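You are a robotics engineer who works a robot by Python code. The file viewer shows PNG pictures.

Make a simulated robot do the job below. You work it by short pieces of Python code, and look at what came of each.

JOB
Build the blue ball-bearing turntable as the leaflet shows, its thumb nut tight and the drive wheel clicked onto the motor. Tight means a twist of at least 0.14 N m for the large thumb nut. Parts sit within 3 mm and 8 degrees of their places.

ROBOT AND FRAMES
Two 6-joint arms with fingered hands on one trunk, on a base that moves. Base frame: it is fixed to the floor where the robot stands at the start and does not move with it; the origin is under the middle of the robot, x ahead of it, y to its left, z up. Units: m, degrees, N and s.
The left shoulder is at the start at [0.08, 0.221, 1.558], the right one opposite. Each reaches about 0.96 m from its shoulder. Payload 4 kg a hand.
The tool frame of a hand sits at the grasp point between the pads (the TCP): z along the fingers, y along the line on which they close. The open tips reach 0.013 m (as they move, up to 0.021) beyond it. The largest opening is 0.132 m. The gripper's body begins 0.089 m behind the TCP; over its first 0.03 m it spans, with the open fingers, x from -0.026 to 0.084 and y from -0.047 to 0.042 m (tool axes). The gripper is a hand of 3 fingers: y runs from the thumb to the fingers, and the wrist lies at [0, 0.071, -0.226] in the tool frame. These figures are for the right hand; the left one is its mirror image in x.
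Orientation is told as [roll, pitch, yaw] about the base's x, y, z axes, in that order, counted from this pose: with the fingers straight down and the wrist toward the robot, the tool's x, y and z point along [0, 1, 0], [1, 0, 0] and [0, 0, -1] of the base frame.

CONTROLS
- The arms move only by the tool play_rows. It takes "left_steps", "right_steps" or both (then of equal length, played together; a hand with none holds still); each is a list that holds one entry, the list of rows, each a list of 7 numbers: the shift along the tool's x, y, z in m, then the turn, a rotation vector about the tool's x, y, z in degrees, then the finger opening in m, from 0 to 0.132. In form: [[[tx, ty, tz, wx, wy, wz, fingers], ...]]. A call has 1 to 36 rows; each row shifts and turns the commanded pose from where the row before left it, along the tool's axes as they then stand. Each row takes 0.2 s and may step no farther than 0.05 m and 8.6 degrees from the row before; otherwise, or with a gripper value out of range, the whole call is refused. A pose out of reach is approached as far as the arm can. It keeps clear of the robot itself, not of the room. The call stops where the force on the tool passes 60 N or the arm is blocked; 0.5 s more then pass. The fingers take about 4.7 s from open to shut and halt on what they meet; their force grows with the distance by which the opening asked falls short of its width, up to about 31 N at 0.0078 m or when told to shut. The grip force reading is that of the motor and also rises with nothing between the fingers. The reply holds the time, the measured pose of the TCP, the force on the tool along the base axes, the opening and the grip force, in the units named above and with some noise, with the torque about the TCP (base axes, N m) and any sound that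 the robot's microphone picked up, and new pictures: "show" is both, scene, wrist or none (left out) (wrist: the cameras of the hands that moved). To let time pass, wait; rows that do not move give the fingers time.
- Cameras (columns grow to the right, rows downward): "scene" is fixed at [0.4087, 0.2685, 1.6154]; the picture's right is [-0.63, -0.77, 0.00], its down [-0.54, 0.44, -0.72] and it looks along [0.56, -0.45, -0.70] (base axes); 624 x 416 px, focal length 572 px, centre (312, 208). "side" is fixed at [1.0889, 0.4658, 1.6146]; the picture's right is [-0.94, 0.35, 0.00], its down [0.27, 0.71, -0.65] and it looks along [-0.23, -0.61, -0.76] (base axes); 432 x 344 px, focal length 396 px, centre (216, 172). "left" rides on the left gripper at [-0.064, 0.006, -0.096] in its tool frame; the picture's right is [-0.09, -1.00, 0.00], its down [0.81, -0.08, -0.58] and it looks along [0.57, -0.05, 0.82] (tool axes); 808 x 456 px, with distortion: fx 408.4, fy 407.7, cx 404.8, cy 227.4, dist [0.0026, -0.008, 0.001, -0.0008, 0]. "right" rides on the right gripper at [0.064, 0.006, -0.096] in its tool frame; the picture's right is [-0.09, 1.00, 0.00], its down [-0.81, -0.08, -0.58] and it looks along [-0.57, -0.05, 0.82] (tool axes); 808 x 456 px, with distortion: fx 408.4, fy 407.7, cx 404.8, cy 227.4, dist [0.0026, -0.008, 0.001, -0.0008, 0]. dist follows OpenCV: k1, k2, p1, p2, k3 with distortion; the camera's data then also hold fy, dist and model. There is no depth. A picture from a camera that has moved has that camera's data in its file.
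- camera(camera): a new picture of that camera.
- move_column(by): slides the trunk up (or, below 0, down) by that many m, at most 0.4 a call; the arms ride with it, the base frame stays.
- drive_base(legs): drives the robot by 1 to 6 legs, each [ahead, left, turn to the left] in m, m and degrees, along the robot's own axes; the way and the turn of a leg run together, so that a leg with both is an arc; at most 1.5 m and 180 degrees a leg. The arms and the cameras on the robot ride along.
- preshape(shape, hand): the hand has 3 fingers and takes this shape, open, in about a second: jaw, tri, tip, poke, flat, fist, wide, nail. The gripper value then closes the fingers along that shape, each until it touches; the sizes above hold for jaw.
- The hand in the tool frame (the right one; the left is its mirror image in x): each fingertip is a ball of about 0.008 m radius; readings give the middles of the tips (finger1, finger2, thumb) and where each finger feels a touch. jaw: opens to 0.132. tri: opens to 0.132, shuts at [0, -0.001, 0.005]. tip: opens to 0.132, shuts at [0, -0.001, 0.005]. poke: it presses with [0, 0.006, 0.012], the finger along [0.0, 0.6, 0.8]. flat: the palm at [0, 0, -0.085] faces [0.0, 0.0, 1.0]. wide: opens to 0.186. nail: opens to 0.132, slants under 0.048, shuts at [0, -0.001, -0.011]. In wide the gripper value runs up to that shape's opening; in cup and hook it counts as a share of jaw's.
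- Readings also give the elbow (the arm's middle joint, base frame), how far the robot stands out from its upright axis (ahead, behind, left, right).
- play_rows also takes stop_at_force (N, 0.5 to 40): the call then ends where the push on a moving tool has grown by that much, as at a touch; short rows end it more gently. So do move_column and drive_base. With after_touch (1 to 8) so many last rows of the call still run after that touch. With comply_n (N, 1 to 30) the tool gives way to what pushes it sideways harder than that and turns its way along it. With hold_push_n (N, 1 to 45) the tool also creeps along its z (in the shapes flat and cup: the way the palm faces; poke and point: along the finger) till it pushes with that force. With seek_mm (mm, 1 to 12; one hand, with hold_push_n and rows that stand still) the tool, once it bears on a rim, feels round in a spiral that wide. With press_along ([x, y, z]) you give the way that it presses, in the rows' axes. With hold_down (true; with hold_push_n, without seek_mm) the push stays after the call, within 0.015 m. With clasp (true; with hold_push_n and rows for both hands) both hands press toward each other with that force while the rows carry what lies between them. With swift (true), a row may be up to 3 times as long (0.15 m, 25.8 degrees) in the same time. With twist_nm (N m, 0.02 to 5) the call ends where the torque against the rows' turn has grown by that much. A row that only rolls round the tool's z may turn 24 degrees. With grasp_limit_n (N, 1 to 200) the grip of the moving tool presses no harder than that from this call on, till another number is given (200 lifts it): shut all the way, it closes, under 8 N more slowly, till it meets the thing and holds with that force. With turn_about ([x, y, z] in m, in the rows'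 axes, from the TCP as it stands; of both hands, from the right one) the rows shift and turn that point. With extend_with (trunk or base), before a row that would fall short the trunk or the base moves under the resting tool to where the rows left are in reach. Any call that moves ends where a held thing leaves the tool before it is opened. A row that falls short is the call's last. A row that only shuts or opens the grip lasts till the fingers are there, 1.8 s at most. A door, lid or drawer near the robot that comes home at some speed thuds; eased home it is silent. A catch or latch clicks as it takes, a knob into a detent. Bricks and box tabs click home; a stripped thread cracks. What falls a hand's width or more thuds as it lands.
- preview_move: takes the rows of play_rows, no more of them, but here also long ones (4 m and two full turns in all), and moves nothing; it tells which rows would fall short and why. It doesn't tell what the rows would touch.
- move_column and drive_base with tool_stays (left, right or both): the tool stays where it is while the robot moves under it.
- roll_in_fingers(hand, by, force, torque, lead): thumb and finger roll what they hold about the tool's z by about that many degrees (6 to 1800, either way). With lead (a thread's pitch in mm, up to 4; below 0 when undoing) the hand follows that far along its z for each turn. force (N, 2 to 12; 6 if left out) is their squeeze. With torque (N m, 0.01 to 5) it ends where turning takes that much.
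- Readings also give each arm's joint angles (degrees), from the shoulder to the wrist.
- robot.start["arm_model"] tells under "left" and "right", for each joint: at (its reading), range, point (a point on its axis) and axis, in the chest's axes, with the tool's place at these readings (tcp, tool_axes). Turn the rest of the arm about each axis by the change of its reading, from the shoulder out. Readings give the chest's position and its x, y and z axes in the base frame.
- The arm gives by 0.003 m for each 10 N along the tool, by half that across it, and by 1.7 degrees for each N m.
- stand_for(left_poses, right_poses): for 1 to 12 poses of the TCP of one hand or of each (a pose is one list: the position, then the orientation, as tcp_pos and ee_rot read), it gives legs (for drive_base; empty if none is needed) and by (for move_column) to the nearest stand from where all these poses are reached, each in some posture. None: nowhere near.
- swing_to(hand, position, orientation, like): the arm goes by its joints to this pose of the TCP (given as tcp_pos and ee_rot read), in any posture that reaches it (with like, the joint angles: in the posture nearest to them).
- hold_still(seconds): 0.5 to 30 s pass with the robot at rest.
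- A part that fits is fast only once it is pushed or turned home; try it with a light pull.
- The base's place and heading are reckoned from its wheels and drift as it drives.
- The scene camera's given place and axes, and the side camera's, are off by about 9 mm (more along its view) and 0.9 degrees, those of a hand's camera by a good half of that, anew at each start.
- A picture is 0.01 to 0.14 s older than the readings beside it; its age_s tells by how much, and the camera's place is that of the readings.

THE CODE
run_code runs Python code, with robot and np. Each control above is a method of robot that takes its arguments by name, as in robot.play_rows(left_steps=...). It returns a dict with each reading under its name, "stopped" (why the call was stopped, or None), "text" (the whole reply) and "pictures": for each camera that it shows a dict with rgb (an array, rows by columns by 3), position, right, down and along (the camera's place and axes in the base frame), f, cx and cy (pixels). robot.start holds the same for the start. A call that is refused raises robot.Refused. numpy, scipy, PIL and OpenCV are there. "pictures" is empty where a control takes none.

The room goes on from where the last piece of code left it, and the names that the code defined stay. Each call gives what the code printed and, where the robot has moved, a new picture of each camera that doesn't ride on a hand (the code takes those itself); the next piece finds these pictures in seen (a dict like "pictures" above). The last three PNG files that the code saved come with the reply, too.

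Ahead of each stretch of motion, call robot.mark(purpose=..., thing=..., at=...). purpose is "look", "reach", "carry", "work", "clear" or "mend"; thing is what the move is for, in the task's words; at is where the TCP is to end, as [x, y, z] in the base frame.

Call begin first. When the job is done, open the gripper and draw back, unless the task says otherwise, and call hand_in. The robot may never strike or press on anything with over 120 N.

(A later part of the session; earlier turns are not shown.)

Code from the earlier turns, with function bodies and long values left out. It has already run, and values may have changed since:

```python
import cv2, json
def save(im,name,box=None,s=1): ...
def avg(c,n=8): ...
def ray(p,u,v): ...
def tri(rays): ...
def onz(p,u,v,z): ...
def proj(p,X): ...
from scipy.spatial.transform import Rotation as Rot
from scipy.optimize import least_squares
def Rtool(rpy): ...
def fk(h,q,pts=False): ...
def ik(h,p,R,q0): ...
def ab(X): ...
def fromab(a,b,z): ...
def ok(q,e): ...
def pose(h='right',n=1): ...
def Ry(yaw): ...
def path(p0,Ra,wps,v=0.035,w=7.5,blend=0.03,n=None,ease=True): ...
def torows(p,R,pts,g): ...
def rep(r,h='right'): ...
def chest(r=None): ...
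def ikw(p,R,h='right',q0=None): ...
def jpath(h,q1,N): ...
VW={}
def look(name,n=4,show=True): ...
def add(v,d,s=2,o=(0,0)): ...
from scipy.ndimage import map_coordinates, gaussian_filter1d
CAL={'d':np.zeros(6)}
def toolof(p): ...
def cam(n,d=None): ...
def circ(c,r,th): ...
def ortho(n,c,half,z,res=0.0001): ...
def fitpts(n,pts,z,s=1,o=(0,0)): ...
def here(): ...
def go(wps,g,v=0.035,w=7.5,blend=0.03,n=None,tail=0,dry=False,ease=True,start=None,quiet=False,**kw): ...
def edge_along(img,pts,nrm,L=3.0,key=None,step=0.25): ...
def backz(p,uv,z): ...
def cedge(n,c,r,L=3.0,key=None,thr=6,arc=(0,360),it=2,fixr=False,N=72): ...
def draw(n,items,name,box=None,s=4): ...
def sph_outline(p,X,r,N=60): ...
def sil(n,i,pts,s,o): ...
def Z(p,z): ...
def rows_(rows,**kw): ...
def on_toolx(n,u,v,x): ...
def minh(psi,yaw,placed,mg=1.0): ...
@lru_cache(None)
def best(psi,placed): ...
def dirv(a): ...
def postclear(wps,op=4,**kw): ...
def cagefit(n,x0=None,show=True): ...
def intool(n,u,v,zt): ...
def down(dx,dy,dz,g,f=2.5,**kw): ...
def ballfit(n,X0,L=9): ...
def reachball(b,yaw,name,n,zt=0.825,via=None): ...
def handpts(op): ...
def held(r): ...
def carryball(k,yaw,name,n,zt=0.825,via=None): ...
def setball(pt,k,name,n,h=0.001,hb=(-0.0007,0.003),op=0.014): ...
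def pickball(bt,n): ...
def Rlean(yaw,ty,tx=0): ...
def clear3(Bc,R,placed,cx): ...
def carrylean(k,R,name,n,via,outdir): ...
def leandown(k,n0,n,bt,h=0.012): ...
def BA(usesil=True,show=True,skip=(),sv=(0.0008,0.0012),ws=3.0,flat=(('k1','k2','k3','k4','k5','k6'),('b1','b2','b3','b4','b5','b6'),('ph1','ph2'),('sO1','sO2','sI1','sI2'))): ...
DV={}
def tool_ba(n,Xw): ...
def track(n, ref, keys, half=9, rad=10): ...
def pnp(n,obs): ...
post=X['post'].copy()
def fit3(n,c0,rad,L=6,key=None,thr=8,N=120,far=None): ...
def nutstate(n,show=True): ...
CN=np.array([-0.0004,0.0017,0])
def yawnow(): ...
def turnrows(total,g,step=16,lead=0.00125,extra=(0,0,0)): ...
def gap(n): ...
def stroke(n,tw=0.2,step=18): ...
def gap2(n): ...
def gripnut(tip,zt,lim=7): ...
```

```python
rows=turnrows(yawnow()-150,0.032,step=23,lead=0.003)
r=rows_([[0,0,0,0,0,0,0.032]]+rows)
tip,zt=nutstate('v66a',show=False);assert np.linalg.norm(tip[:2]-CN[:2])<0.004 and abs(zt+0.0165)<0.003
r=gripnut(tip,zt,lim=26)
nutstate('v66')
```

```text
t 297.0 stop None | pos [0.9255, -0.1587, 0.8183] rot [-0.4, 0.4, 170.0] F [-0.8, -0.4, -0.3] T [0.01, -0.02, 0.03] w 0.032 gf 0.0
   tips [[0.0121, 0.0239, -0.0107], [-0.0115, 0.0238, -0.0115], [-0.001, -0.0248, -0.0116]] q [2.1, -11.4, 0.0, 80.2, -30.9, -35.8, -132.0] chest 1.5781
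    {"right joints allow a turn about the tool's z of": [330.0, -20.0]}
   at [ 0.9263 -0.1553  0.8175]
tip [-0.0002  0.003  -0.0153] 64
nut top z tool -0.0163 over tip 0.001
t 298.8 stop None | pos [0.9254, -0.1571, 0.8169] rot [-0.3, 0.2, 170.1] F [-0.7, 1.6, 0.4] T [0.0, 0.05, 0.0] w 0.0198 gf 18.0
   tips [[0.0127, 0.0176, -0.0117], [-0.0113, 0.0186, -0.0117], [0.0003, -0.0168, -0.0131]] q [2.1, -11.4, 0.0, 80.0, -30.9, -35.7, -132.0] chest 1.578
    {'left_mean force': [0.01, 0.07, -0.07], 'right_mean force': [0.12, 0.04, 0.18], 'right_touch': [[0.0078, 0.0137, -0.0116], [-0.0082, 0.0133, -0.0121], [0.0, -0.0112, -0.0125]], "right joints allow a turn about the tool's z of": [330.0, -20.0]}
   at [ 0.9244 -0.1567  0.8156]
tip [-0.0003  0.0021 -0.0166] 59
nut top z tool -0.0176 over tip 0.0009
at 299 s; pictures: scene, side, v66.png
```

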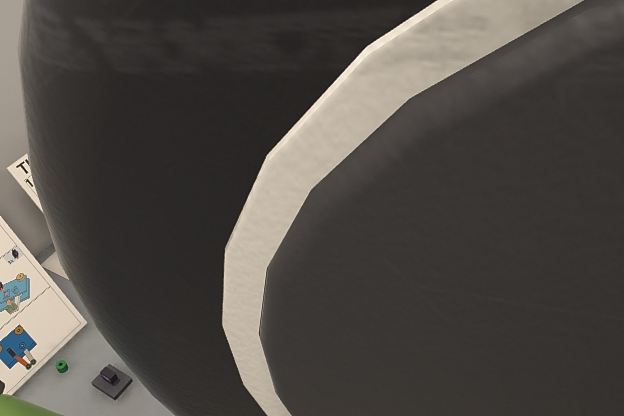

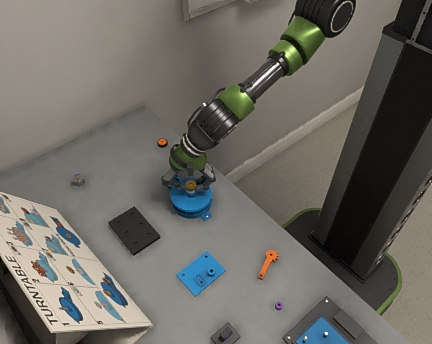

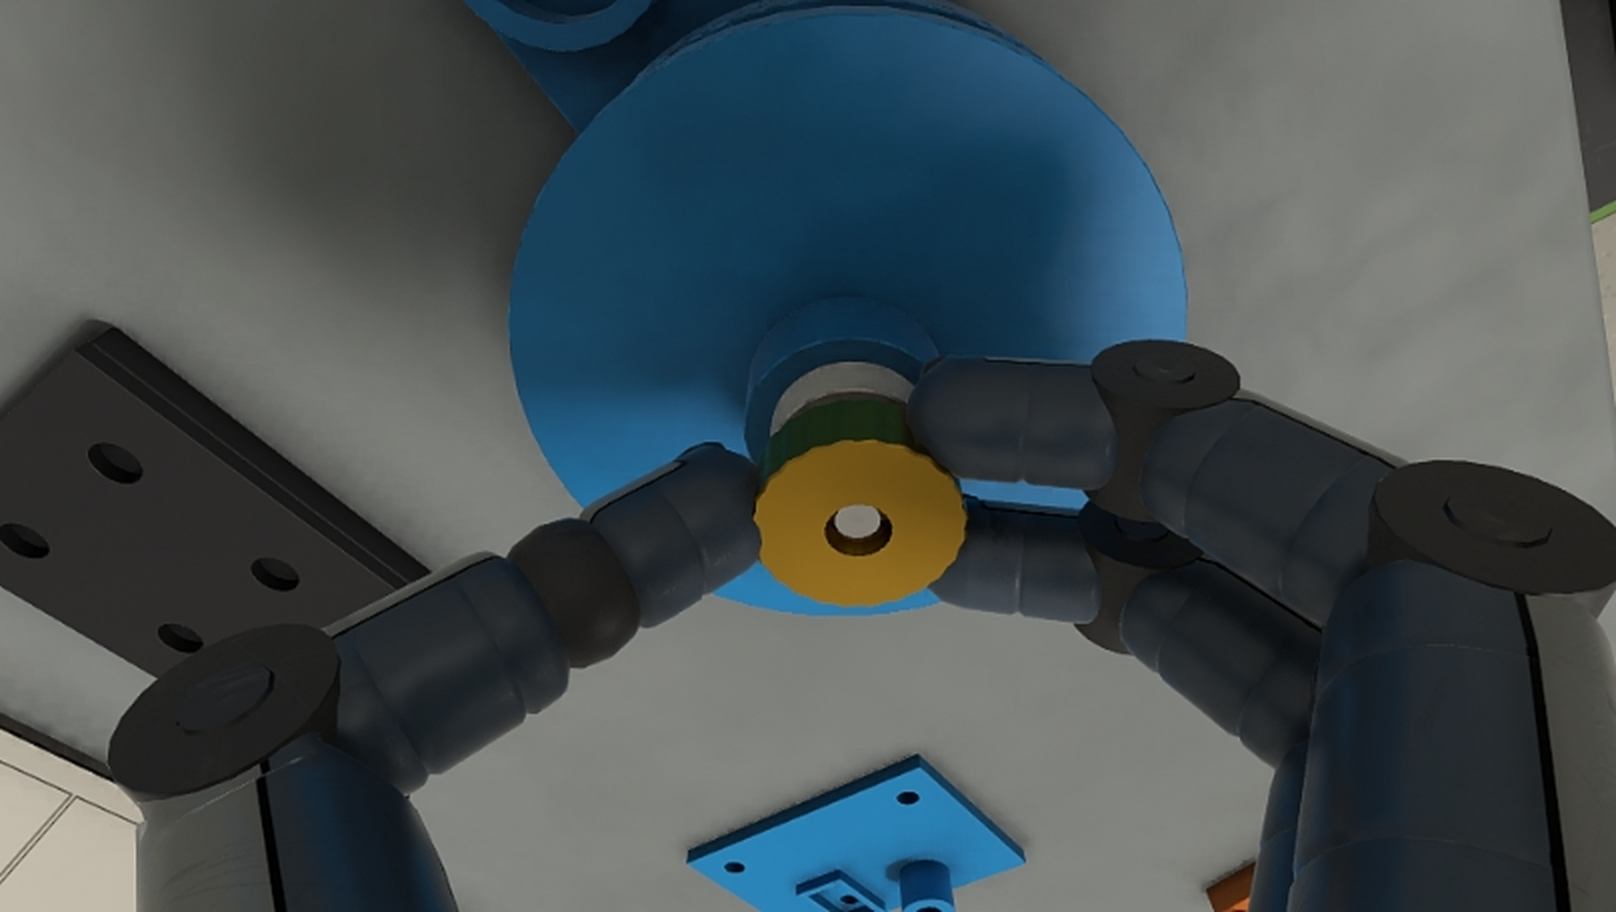

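```python
r=rows_(turnrows(30,0.0,step=2.5),twist_nm=0.21)
nutstate('v67')
```

```text
t 303.9 stop stopped in row 14 (right hand): the torque grew by the amount asked; the commanded pose is now the measured one | pos [0.9234, -0.1605, 0.8164] rot [0.1, 0.2, 141.7] F [0.2, -3.8, 1.1] T [0.06, -0.04, 0.18] w 0.0184 gf 25.8
   tips [[0.012, 0.0136, -0.0115], [-0.0126, 0.0194, -0.0126], [0.0003, -0.0168, -0.0131]] q [-2.7, -8.1, 0.0, 77.0, -43.2, -55.5, -97.9] chest 1.578
    {'right_touch': [[0.0071, 0.0119, -0.0121], [-0.0086, 0.0147, -0.0125], [0.0008, -0.0112, -0.0132]], "right joints allow a turn about the tool's z of": [300.0, -40.0], 'stopped in row 14 (right hand)': 'the torque grew by the amount asked; the commanded pose is now the measured one'}
   at [ 0.9221 -0.1599  0.8166]
tip [-0.0034  0.0023 -0.0168] 58
nut top z tool -0.0175 over tip 0.0007
at 304 s; pictures: scene, side, v67.png
```

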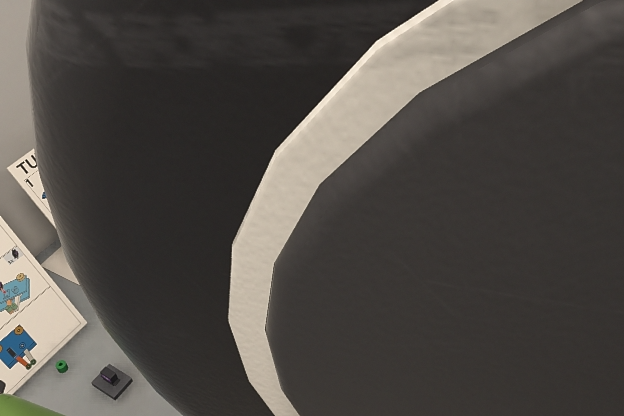

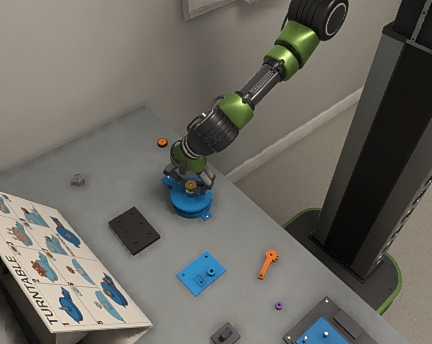

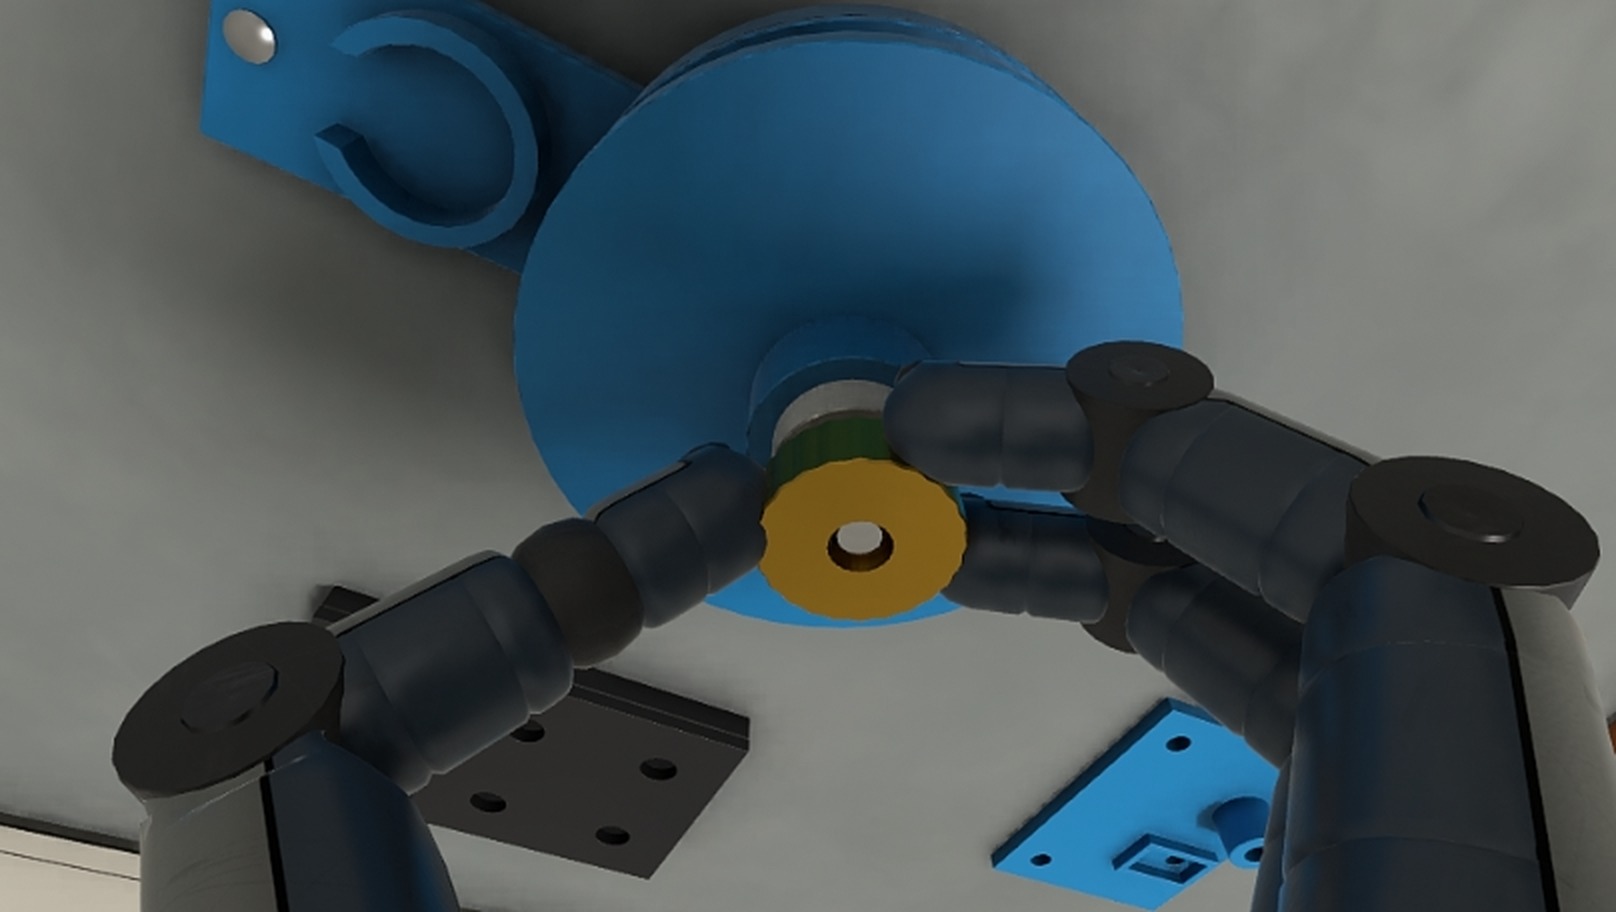

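```python
r=robot.hold_still(seconds=1.0);rep(r)
```

```text
t 304.9 stop None | pos [0.9234, -0.1605, 0.8164] rot [0.1, 0.2, 141.7] F [0.8, -3.2, -0.1] T [0.04, -0.02, 0.26] w 0.0184 gf 26.2
   tips [[0.012, 0.0136, -0.0115], [-0.0126, 0.0194, -0.0126], [0.0003, -0.0168, -0.0131]] q [-2.7, -8.1, 0.0, 77.0, -43.1, -55.5, -97.9] chest 1.5779
    {'left_mean force': [0.3, 0.06, -0.13], 'right_mean force': [-0.01, -3.36, 0.46], 'right_touch': [[0.0062, 0.0119, -0.0123], [-0.009, 0.015, -0.0125], [-0.0004, -0.0111, -0.0126]]}
at 305 s; pictures: scene, side
```

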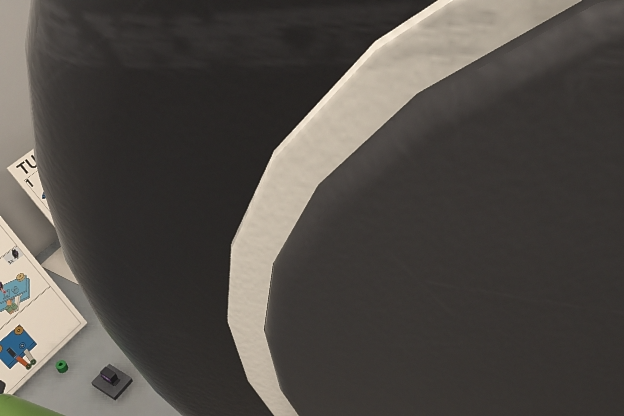

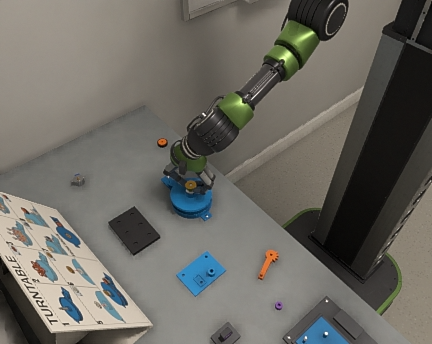

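```python
ims=[]
for n,(u,v_) in (('v33',(359,430)),('v42',(546,433)),('v8',(348,433))):
    ims.append(cv2.resize(VW[n]['rgb'][v_-22:v_+22,u-26:u+26].astype('float32'),None,fx=10,fy=10,interpolation=cv2.INTER_CUBIC))
save(np.clip(255*(np.clip(np.hstack(ims),0,255)/255)**0.7,0,255),'a.png')
n='v52';t,R=toolof(VW[n]);print('head bottom/top over table',[round(t[2]-on_toolx(n,415,y,0.014+0.0003)[2],4) for y in (284/2,309/2)])
M={'e1':((700,322),(510,220)),'e2':((803,357),(612,290)),'e3':((322,750),(320,680)),'e4':((425,780),(425,738)),'bx1':((315,380),(215,215)),'bx2':((193,520),(150,365)),'sh':((712,785),(455,622)),'bb':((285,150),(378,162))}
MX={}
for k,(a,b) in M.items():
    MX[k],e=tri([ray(cam('v39'),420+a[0]/10,305+a[1]/10),ray(cam('v0',CAL['d']+DV['v0']),10+b[0]/12,40+b[1]/12)]);print(k,ab(MX[k]),np.round(e,4))
E=[onz(cam('v39'),420+M[k][0][0]/10,305+M[k][0][1]/10,0.781) for k in ('e1','e2','e3','e4')];mc=np.mean(E,0);de=ab(E[2]+E[3]-E[0]-E[1])/2;print(mc,ab(mc),de,np.degrees(np.arctan2(de[1],de[0])))
for n in ['v27','v28','v36','v38','v24']:
    dsave=CAL['d'];CAL['d']=dsave+DV[n]
    c,r_,e=cedge(n,fromab(0.815,-0.536,0.7752),0.0146,L=3,thr=2.5,arc=(-40+19.7,220+19.7));print(n,ab(c),round(r_,4),len(e));CAL['d']=dsave
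save(VW['v40']['rgb'],'b.png',(435,370,545,456),10)
```

```text
head bottom/top over table [np.float64(0.7641), np.float64(0.7737)]
e1 [ 0.9945 -0.7115  0.7788] [0.0004 0.0004]
e2 [ 0.9964 -0.7052  0.7788] [0.0004 0.0004]
e3 [ 1.0349 -0.7228  0.7787] [0.0004 0.0004]
e4 [ 1.0362 -0.7161  0.7789] [0.0006 0.0006]
bx1 [ 1.004  -0.7303  0.7774] [0.0005 0.0005]
bx2 [ 1.017  -0.7344  0.7773] [0.0004 0.0004]
sh [ 1.0176 -0.7064  0.791 ] [0.0002 0.0002]
bb [ 1.0042 -0.7307  0.7611] [0.0001 0.0001]
[ 1.1951 -0.3316  0.781 ] [ 1.0134 -0.715   0.781 ] [ 0.0397 -0.011   0.    ] -15.41952511344184
v27 [ 0.8154 -0.5362  0.7752] 0.0145 72
v28 [ 0.8154 -0.5363  0.7752] 0.0145 71
v36 [ 0.8153 -0.5365  0.7752] 0.0146 72
v38 [ 0.8153 -0.5365  0.7752] 0.0146 72
v24 [ 0.8153 -0.5363  0.7752] 0.0146 72
at 305 s; pictures: a.png, b.png
```

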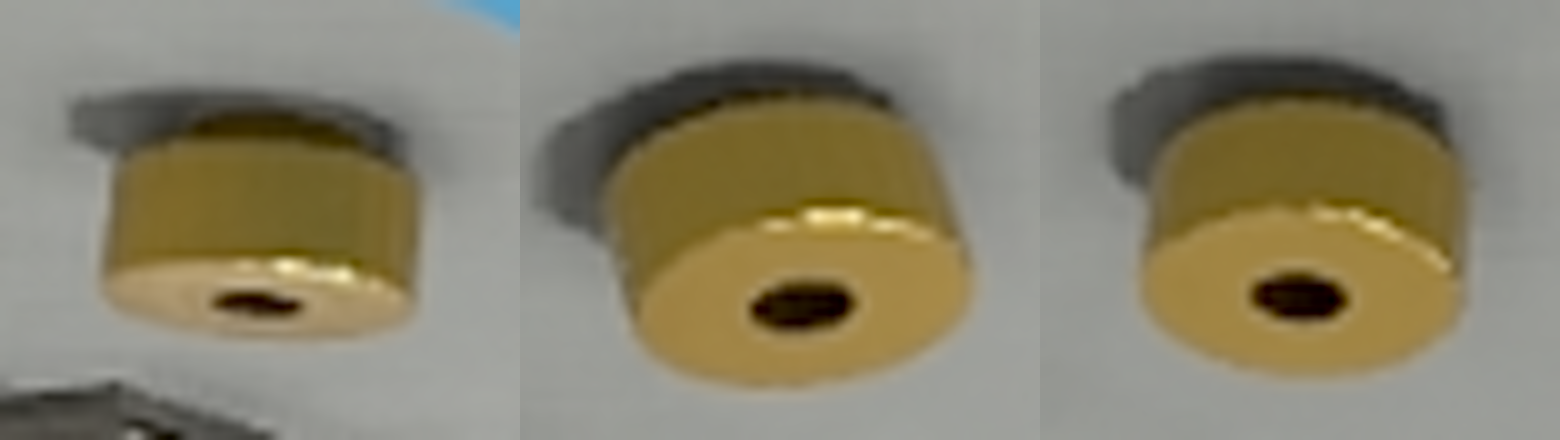

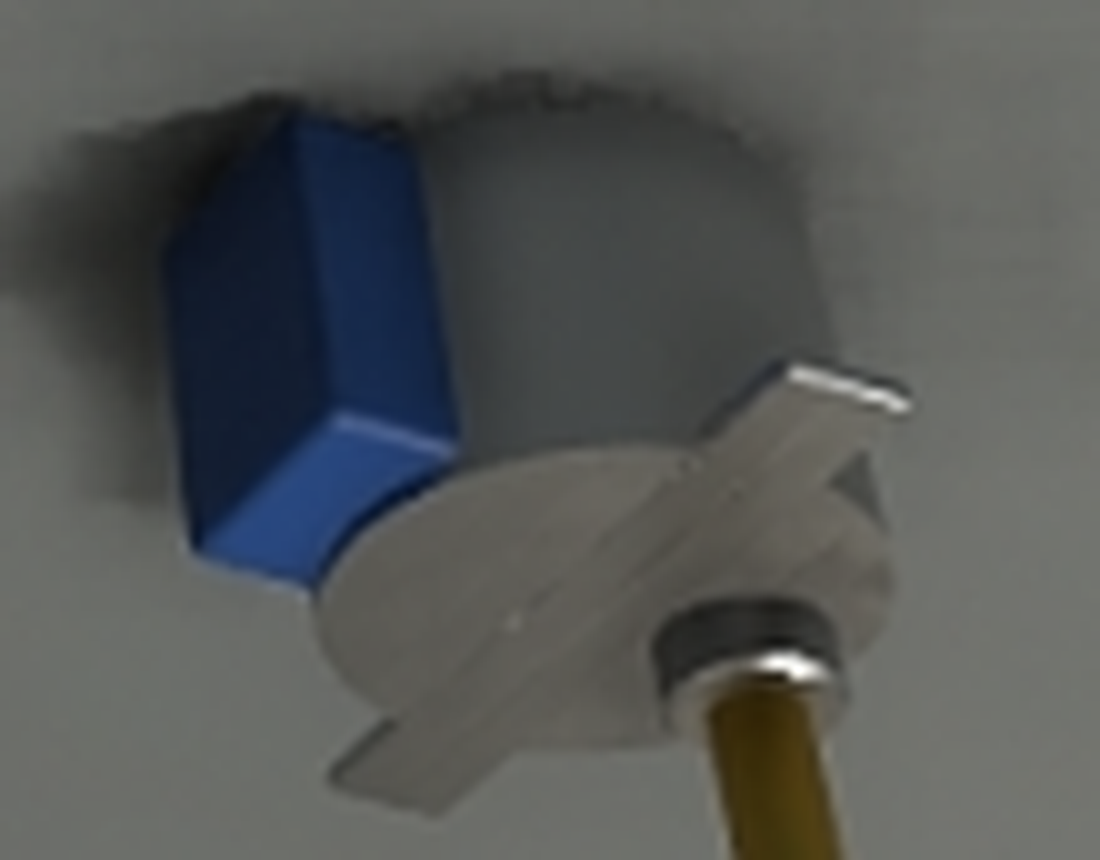

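```python
mc=fromab(1.0155,-0.7139,0.7788);sc=fromab(0.8153,-0.5364,0.7752)
def spinrows(p0,Ra,ptsfun,total,N,g):
    w=np.ones(N);w[:4]=[0,0.1,0.4,0.8];w[-2:]=[0.8,0.4];ang=np.cumsum(w)/w.sum()*total
    pts=[(q,Ra@Rot.from_rotvec([0,0,np.radians(a)]).as_matrix()) for (q,_),a in zip(ptsfun,ang)]
    rows=torows(p0,Ra,pts,g)
    for q in rows: q[3]=q[4]=0.0
    return rows
p,R=here();N=19
pts=path(p,R,[(Z(p,0.86),R),(Z(0.35*p+0.65*mc,0.905),R),(Z(mc,0.975),R)],n=N,blend=0.02)
rowsM=spinrows(p,R,pts,yawnow()+195.4,N,[0.034]*3+[0.047])
print(np.round(np.array(rowsM)[:,5]),robot.preview_move(right_steps=[rowsM])['text'])
for X_,yw,z in ((mc,-195.4,0.766),(mc,-195.4,0.83),(sc,-180.5,0.772),(sc,-180.5,0.82)):
    print([np.round(ikw(Z(X_,z+dn),Ry(yw),q0=[20,0,0,80,20,-40,150])[0]) for dn in (0.15,)])
```

```text
[ 0.  2.  8. 16. 20. 20. 20. 20. 20. 20. 20. 20. 20. 20. 20. 20. 20. 16.
  8.] every row is in reach
right fingertips at the last pose, as now bent (base frame): [[1.183, -0.344, 0.988], [1.176, -0.32, 0.988], [1.213, -0.33, 0.989]]
[array([ 31.,  30.,   0.,  45.,  17., -37., 154.])]
[array([ 31.,  26.,   0.,  62.,  13., -50., 159.])]
[array([ 25., -14.,   0., 101.,  20., -51., 149.])]
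[array([ 25., -15.,   0., 110.,  18., -59., 152.])]
at 305 s; pictures: scene, side
```

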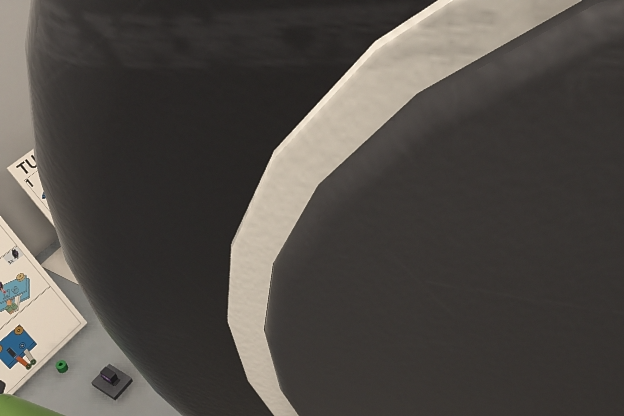

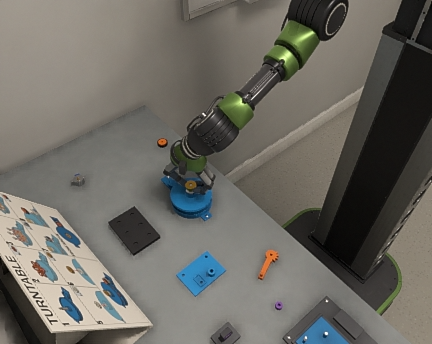

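```python
p,R=here();robot.mark(purpose='clear',thing='large thumb nut',at=list(Z(p,0.86)))
r=rows_([[0,0,0,0,0,0,0.034]]);nutstate('v68',show=False)
robot.mark(purpose='reach',thing='motor',at=list(Z(mc,0.7665)))
r=rows_(rowsM);v=look('v69')
r=robot.move_column(by=-0.16);rep(r);v=look('v70')
```

```text
t 306.2 stop None | pos [0.9218, -0.1603, 0.8159] rot [0.1, 0.1, 141.4] F [-0.4, -0.5, 0.4] T [-0.01, 0.01, 0.05] w 0.0348 gf 0.1
   tips [[0.0113, 0.0252, -0.0109], [-0.012, 0.0246, -0.0105], [-0.0006, -0.0262, -0.0118]] q [-2.7, -8.0, 0.0, 77.0, -43.1, -55.7, -97.7] chest 1.5775
    {'left_mean force': [-0.05, -0.04, 0.07], 'right_mean force': [-0.36, -1.29, -0.51], "right joints allow a turn about the tool's z of": [300.0, -40.0]}
   at [ 0.9224 -0.1587  0.817 ]
tip [-0.0025  0.0021 -0.0165] 64
nut top z tool -0.0172 over tip 0.0007
Traceback (most recent call last):
  File "code99", line 5, in <module>
    r=rows_(rowsM);v=look('v69')
  File "code22", line 3, in rows_
    r=robot.play_rows(right_steps=[[[float(x) for x in q] for q in rows]],**kw);rep(r);print('   at',here()[0]);return r
Refused: row 4 steps farther than a row can; nothing moved
at 306 s; pictures: scene, side
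```

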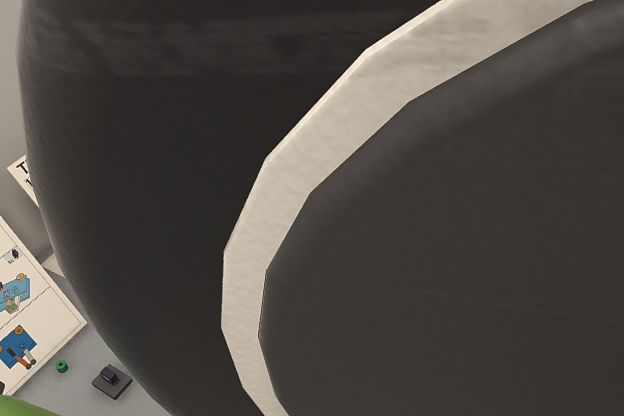

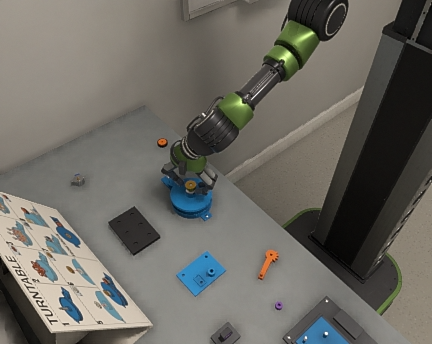

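```python
p,R=here();N=36
pts=path(p,R,[(Z(p,0.86),R),(Z(0.35*p+0.65*mc,0.905),R),(Z(mc,0.99),R)],n=N,blend=0.02)
w=np.full(N,8.5);w[:2]=[3,6];w[-2:]=[6,3];ang=np.cumsum(w)
rowsM=torows(p,R,[(q,R@Rot.from_rotvec([0,0,np.radians(a)]).as_matrix()) for (q,_),a in zip(pts,ang)],[0.047])
tx=robot.preview_move(right_steps=[rowsM])['text'];print(tx);assert 'every row is in reach' in tx
r=rows_(rowsM);v=look('v69')
r=robot.move_column(by=-0.16);rep(r);v=look('v70')
```

```text
every row is in reach
right fingertips at the last pose, as now bent (base frame): [[1.182, -0.355, 1.001], [1.169, -0.334, 1.001], [1.219, -0.318, 1.002]]
t 313.7 stop None | pos [1.197, -0.3323, 0.99] rot [0.1, 0.0, -148.3] F [-0.7, -0.7, -0.7] T [0.0, 0.03, 0.02] w 0.0473 gf 0.1
   tips [[0.0122, 0.0307, -0.0116], [-0.012, 0.0309, -0.0115], [-0.0004, -0.0319, -0.0118]] q [34.7, 28.8, 0.0, 59.1, 31.8, -61.7, 125.0] chest 1.5774
    {"right joints allow a turn about the tool's z of": [30.0, -60.0]}
   at [ 1.1967 -0.3309  0.9906]
t 316.1 stop None | pos [1.1972, -0.3317, 0.8314] rot [0.2, 0.1, -148.2] F [-0.3, -0.3, -0.4] T [-0.01, -0.01, 0.01] w 0.0473 gf 0.0
   tips [[0.0122, 0.0307, -0.0116], [-0.012, 0.0309, -0.0115], [-0.0004, -0.0319, -0.0118]] q [34.7, 28.8, 0.0, 59.5, 31.7, -61.8, 125.1] chest 1.4165
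at 316 s; pictures: scene, side, v69.png, v70.png
```

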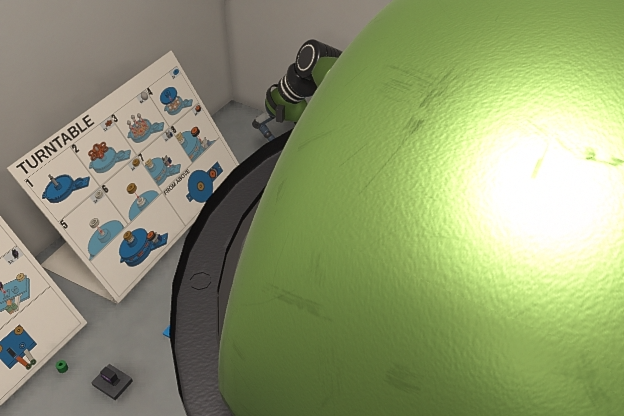

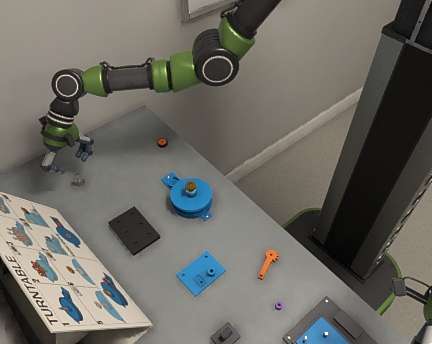

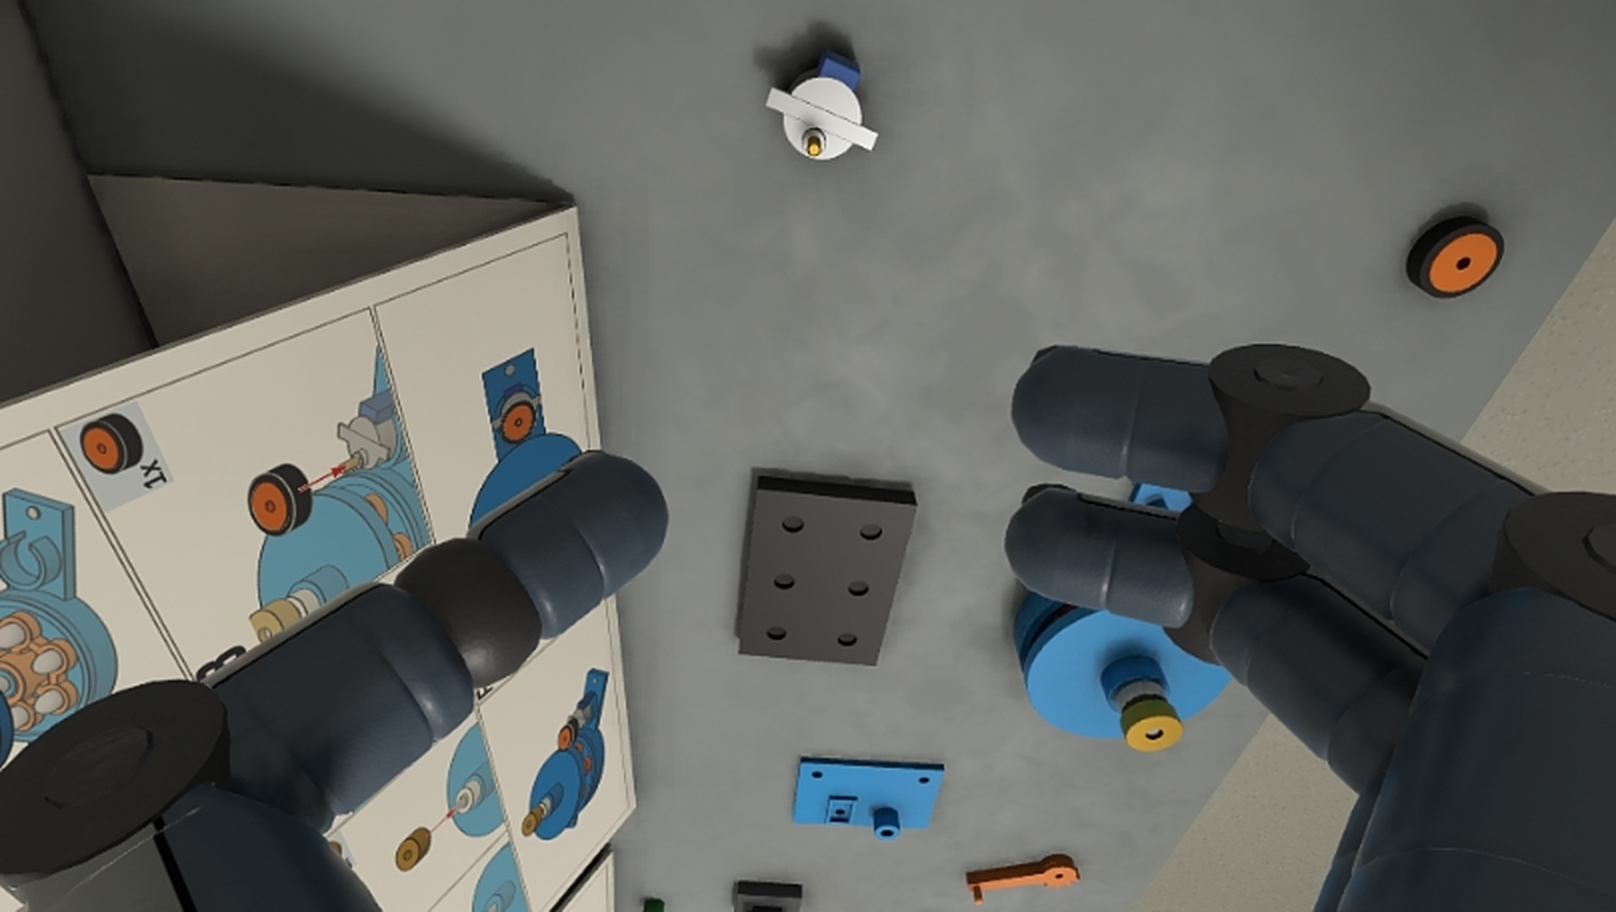

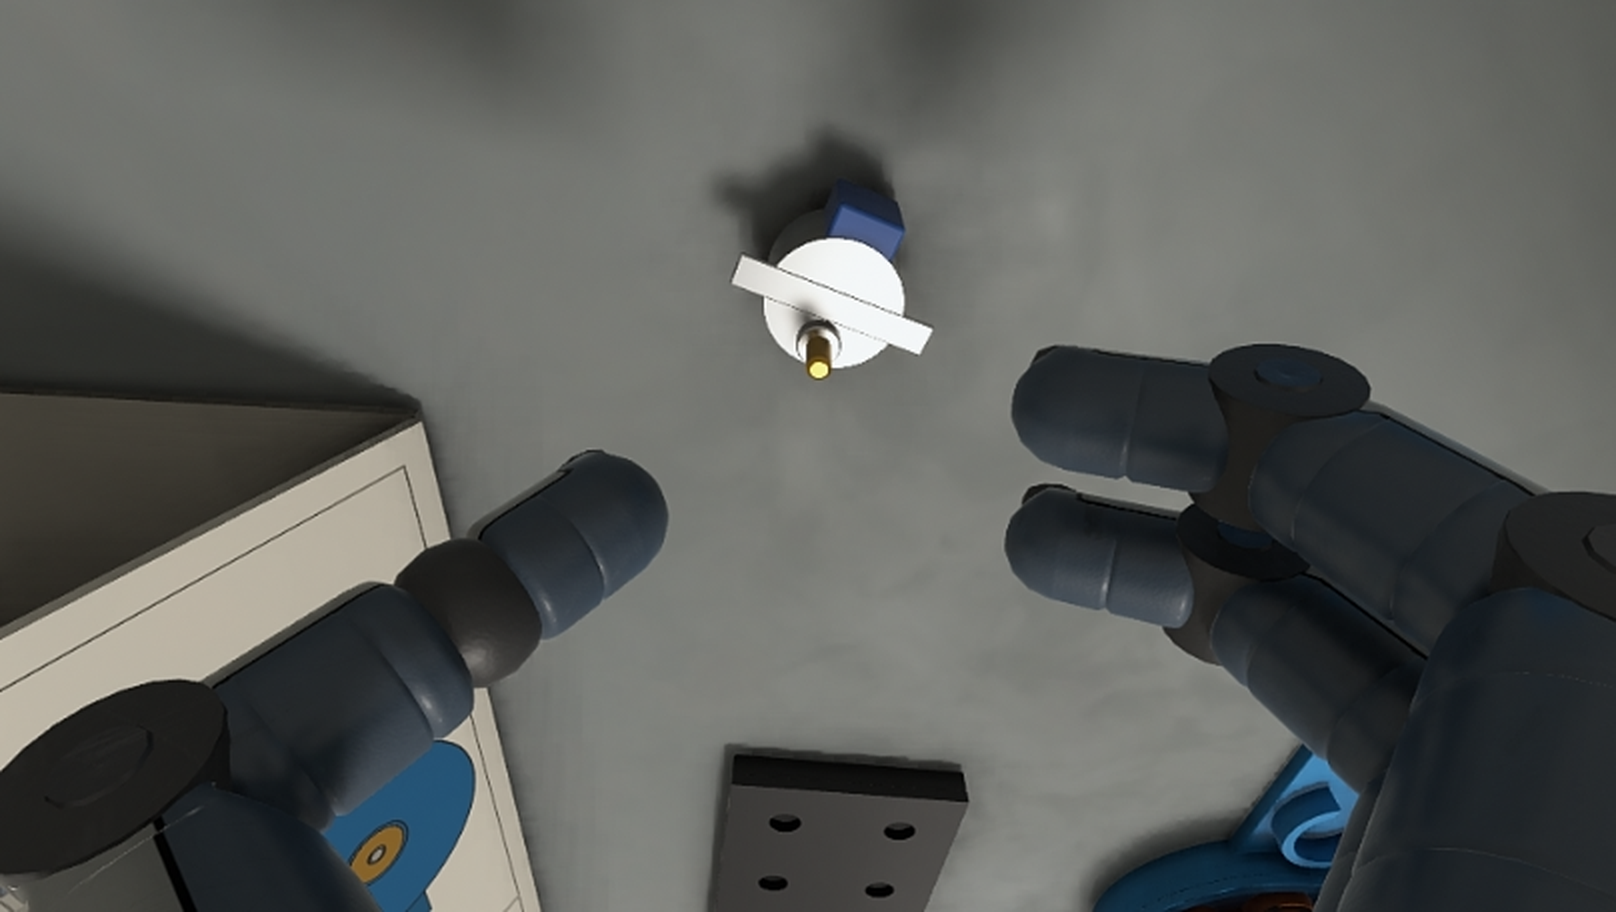

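```python
n='v70';p=cam(n)
E=np.array([onz(p,u/2,v_/2,0.7788) for u,v_ in [(743,255),(731,284),(934,328),(921,355)]]);de=ab(E[0]+E[1]-E[2]-E[3])/2;print(ab(E.mean(0)),np.linalg.norm(de),np.degrees(np.arctan2(de[1],de[0])),np.linalg.norm(E[0]-E[1]))
print(fit3(n,E.mean(0),0.014,L=3,key=(-.33,-.33,-.33)),cedge(n,E.mean(0),0.014,L=3,key=(-.33,-.33,-.33))[:2])
print('shaft',ab(tri([ray(p,819/2,369/2),ray(cam('v39'),420+71.2,305+78.5),ray(cam('v69'),814/2,149/2)])[0]))
print('wheel',tri([ray(cam('v69'),1464/2,263/2),ray(cam('v46'),1378/2,431/2)]),onz(cam('v69'),1464/2,263/2,0.772))
mc=E.mean(0);myaw=np.degrees(np.arctan2(de[1],de[0]))-180;Rg=Ry(myaw);pm=mc-Rg@np.array([0,0.0015,0])
r=go([(Z(pm,0.805),Ry(myaw+5)),(Z(pm,0.785),Rg)],0.047,v=0.016);v=look('v71')
```

```text
[ 1.0141 -0.7148  0.7788] 0.04150625490038447 -15.287416419711601 0.006516063989320492
(array([-0.0008,  0.0011,  0.0516]), 97) (array([ 1.1959, -0.3311,  0.7788]), np.float64(0.014067197137113753))
shaft [ 1.0161 -0.7072  0.7922]
wheel (array([ 0.9349, -0.3972,  0.7742]), [0.0002997836753998257, 0.0002997836753998376]) [ 0.9331 -0.3974  0.772 ]
t 318.0 stop None | pos [1.1961, -0.3316, 0.7849] rot [-0.2, 0.1, -175.5] F [-0.9, -0.1, 1.2] T [-0.01, -0.01, 0.04] w 0.0473 gf 0.0
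   tips [[0.0122, 0.0307, -0.0116], [-0.012, 0.0309, -0.0115], [-0.0004, -0.0319, -0.0118]] q [31.7, 27.2, 0.0, 54.1, 15.2, -43.2, 156.5] chest 1.4169
    {"right joints allow a turn about the tool's z of": [10.0, -60.0]}
   rows 7 at [ 1.1976 -0.3299  0.7842] err mm [ 0.4  1.1 -0.8] deg [ 0.08 -0.12  0.02]
at 318 s; pictures: scene, side, v71.png
```

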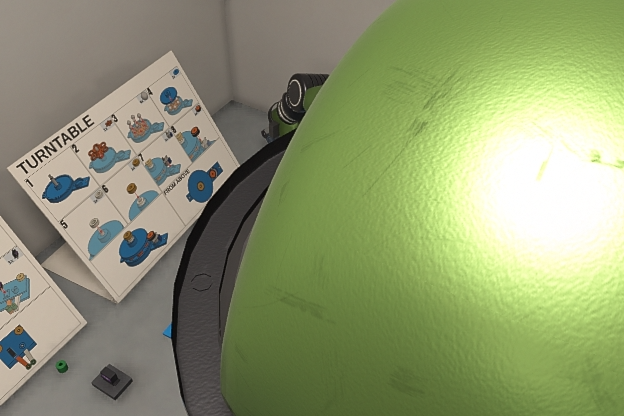

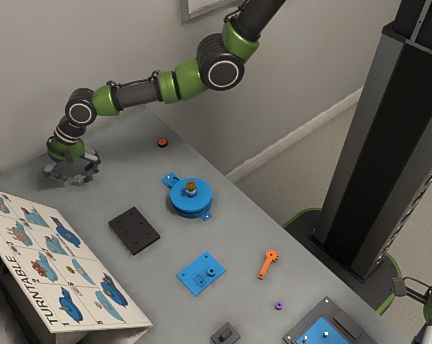

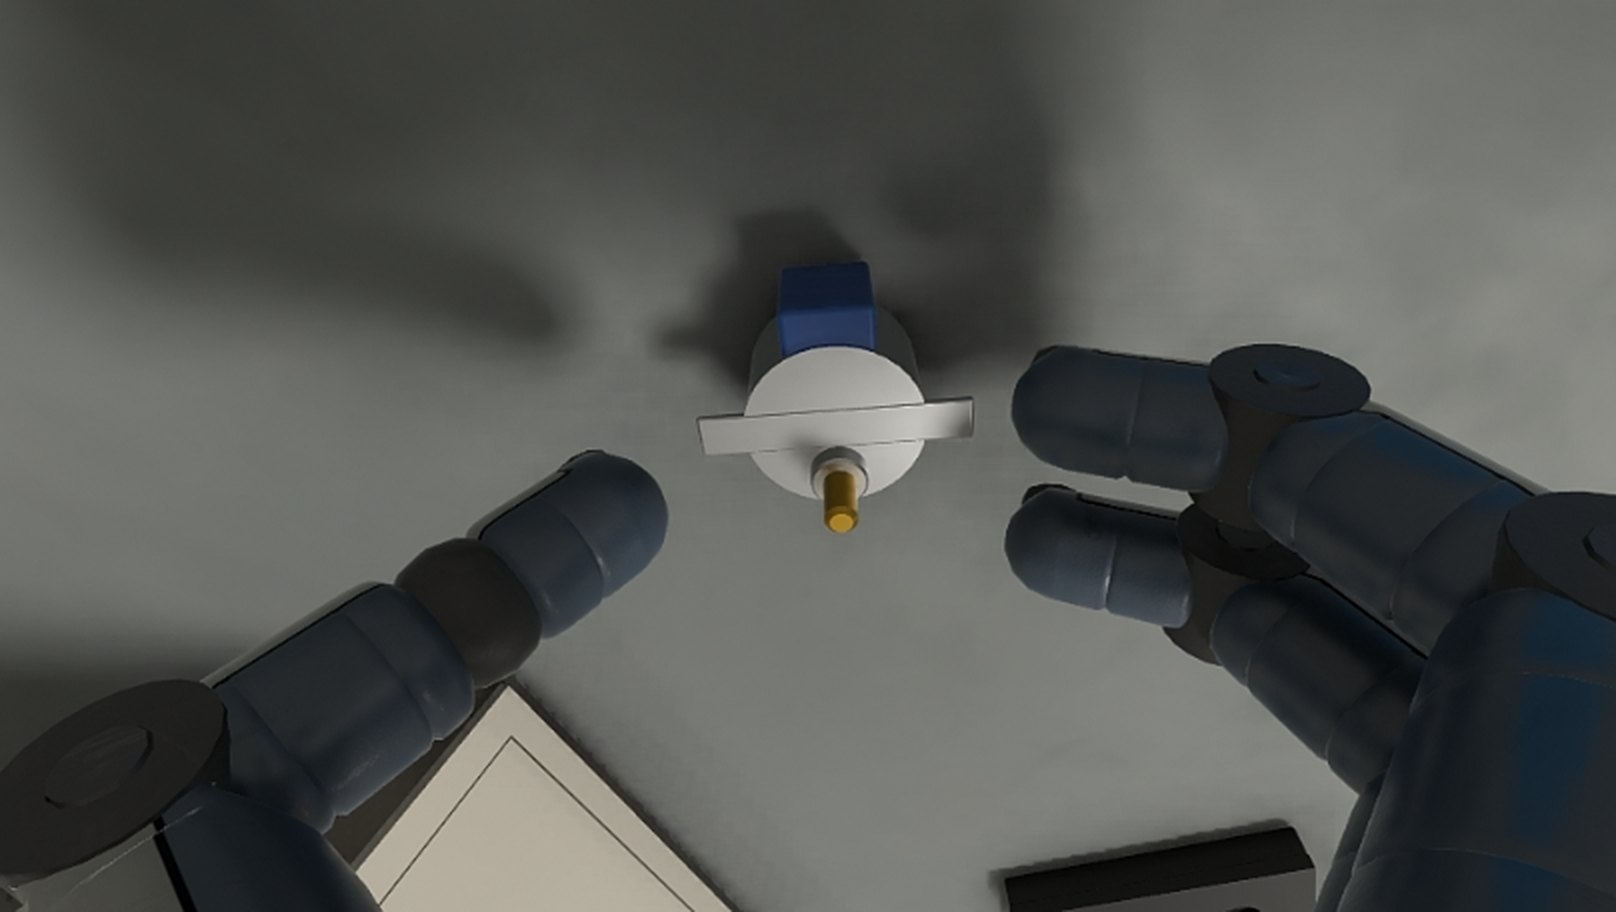

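```python
MM=np.array([[3.4,-20.9,0],[-3.4,-20.9,0],[3.4,20.9,0],[-3.4,20.9,0],[-8,0,-13.3],[19,-7,1.5],[19,7,1.5],[19,-7,18],[19,7,18]])/1000
def motorfit(n,uvs,tiltsd=0.02):
    p=cam(n);t,R=toolof(VW[n]);k=[i for i,u in enumerate(uvs) if u];uv=np.array([uvs[i] for i in k])/2
    def f(x): return np.r_[(proj(p,t+(x[:3]+MM[k]@Rot.from_rotvec(x[3:]).as_matrix().T)@R.T)-uv).ravel()/0.5,x[3:5]/tiltsd]
    s=least_squares(f,np.zeros(6),x_scale=1e-3);print('motor top in tool',s.x[:3],'deg',np.round(np.degrees(s.x[3:]),2),'res',np.round(s.fun[:-2]*0.5,1));return s.x
x=motorfit('v71',[(697,418),(704,455),(973,397),(973,435),(841,522),(781,314),(874,308),(782,269),(868,262)],tiltsd=0.002)
print(fit3('v71',mc,0.014,L=5,key=(-.33,-.33,-.33)))
```

```text
motor top in tool [-0.0002  0.0002  0.0067] deg [-0.    0.01  0.28] res [ 0.5  0.1  0.5 -0.3 -0.1  0.7 -0.8  0.3  0.5  0.  -1.5 -0.1  1.  -0.9
 -0.5  0.1  0.4  0.1]
(array([0.0004, 0.0002, 0.0055]), 96)
at 318 s; pictures: none, as the robot has not moved
```

```python
r=down(0.0001,-0.0015,0.0182,0.047);v=look('v72');print(fit3('v72',mc,0.014,L=7,key=(-.33,-.33,-.33)))
```

```text
t 319.7 stop None | pos [1.1983, -0.3328, 0.7657] rot [-0.2, 0.1, -175.5] F [0.5, -0.1, 0.5] T [0.02, 0.01, 0.01] w 0.0473 gf 0.1
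   tips [[0.0122, 0.0307, -0.0116], [-0.012, 0.0309, -0.0115], [-0.0004, -0.0319, -0.0118]] q [31.8, 28.9, 0.0, 48.0, 16.6, -39.0, 154.6] chest 1.4169
    {"right joints allow a turn about the tool's z of": [10.0, -50.0]}
   at [ 1.2006 -0.3305  0.7667]
(array([-0.0006,  0.0019, -0.0128]), 94)
at 320 s; pictures: scene, side, v72.png
```

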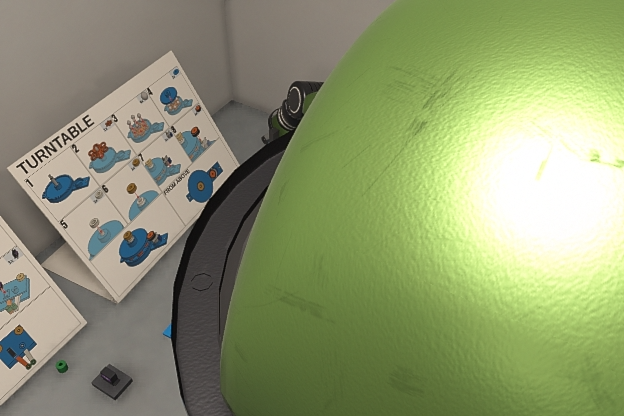

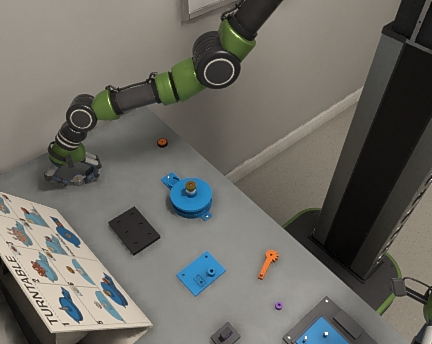

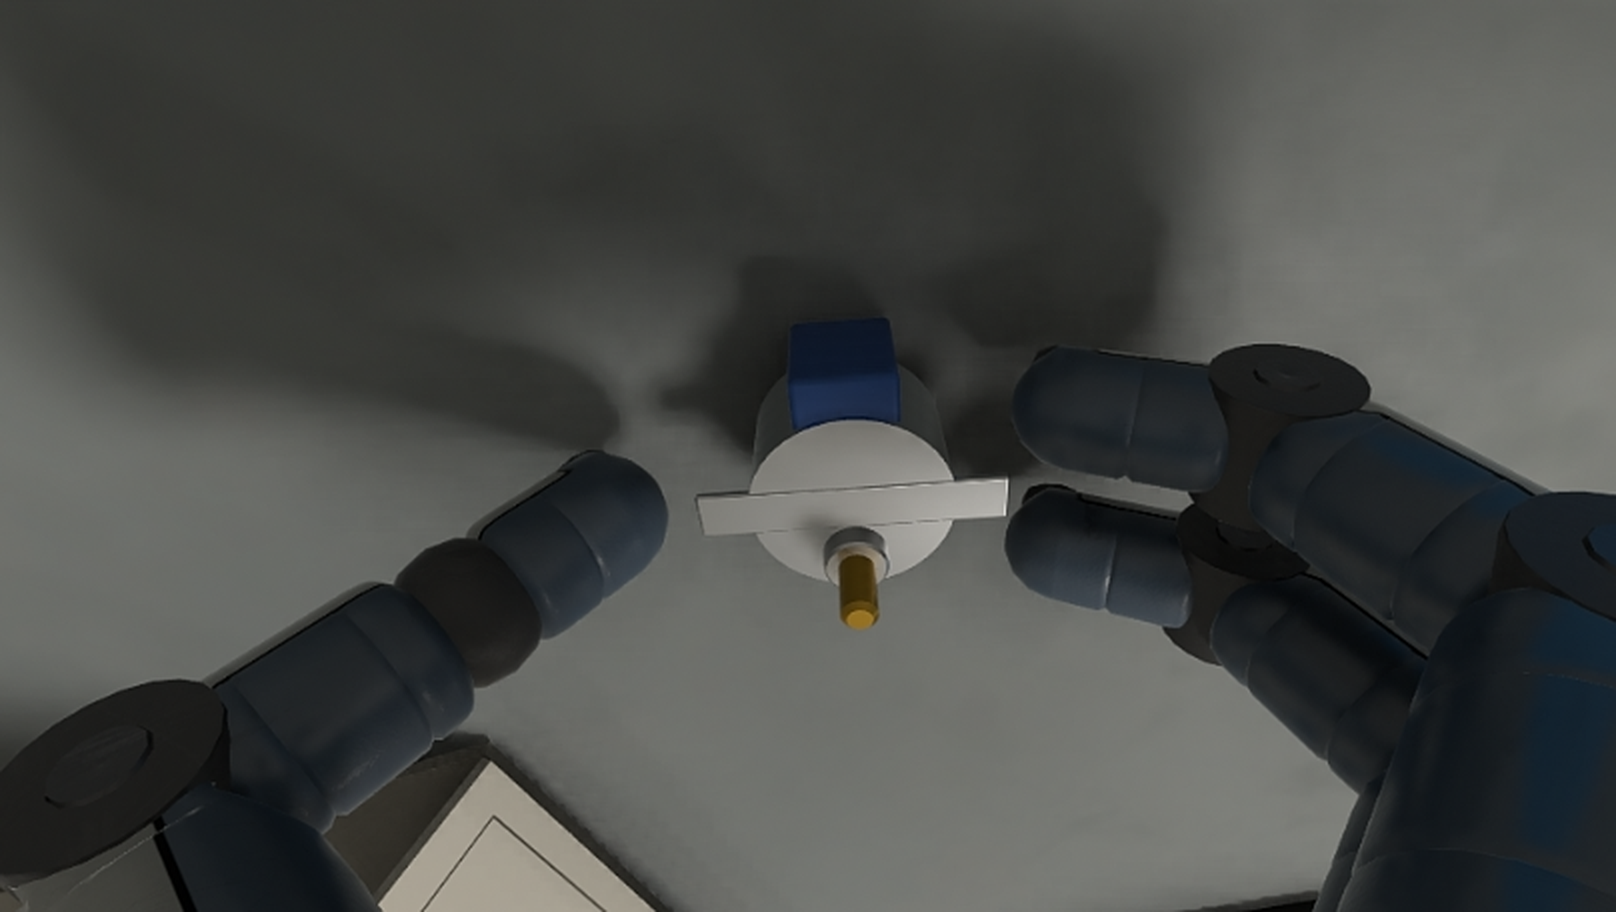

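```python
r=rows_([[-0.0002,-0.0016,0,0,0,0,0.041],[-0.0002,-0.0016,0,0,0,0,0.035],[0,0,0,0,0,0,0.0]],grasp_limit_n=8);v=look('v73')
```

```text
t 321.9 stop None | pos [1.2018, -0.3313, 0.7656] rot [-0.2, 0.1, -175.5] F [-0.3, -0.4, 0.1] T [0.03, 0.0, -0.01] w 0.0251 gf 8.0
   tips [[0.0123, 0.0191, -0.0118], [-0.0118, 0.0195, -0.0118], [0.0004, -0.0195, -0.0147]] q [31.6, 29.7, 0.0, 46.5, 16.7, -38.4, 154.5] chest 1.4169
    {'right_touch': [[0.0077, 0.0134, -0.0133], [-0.0087, 0.0143, -0.0132], [0.0001, -0.0144, -0.0136]], "right joints allow a turn about the tool's z of": [10.0, -40.0]}
   at [ 1.202  -0.3295  0.7661]
at 322 s; pictures: scene, side, v73.png
```

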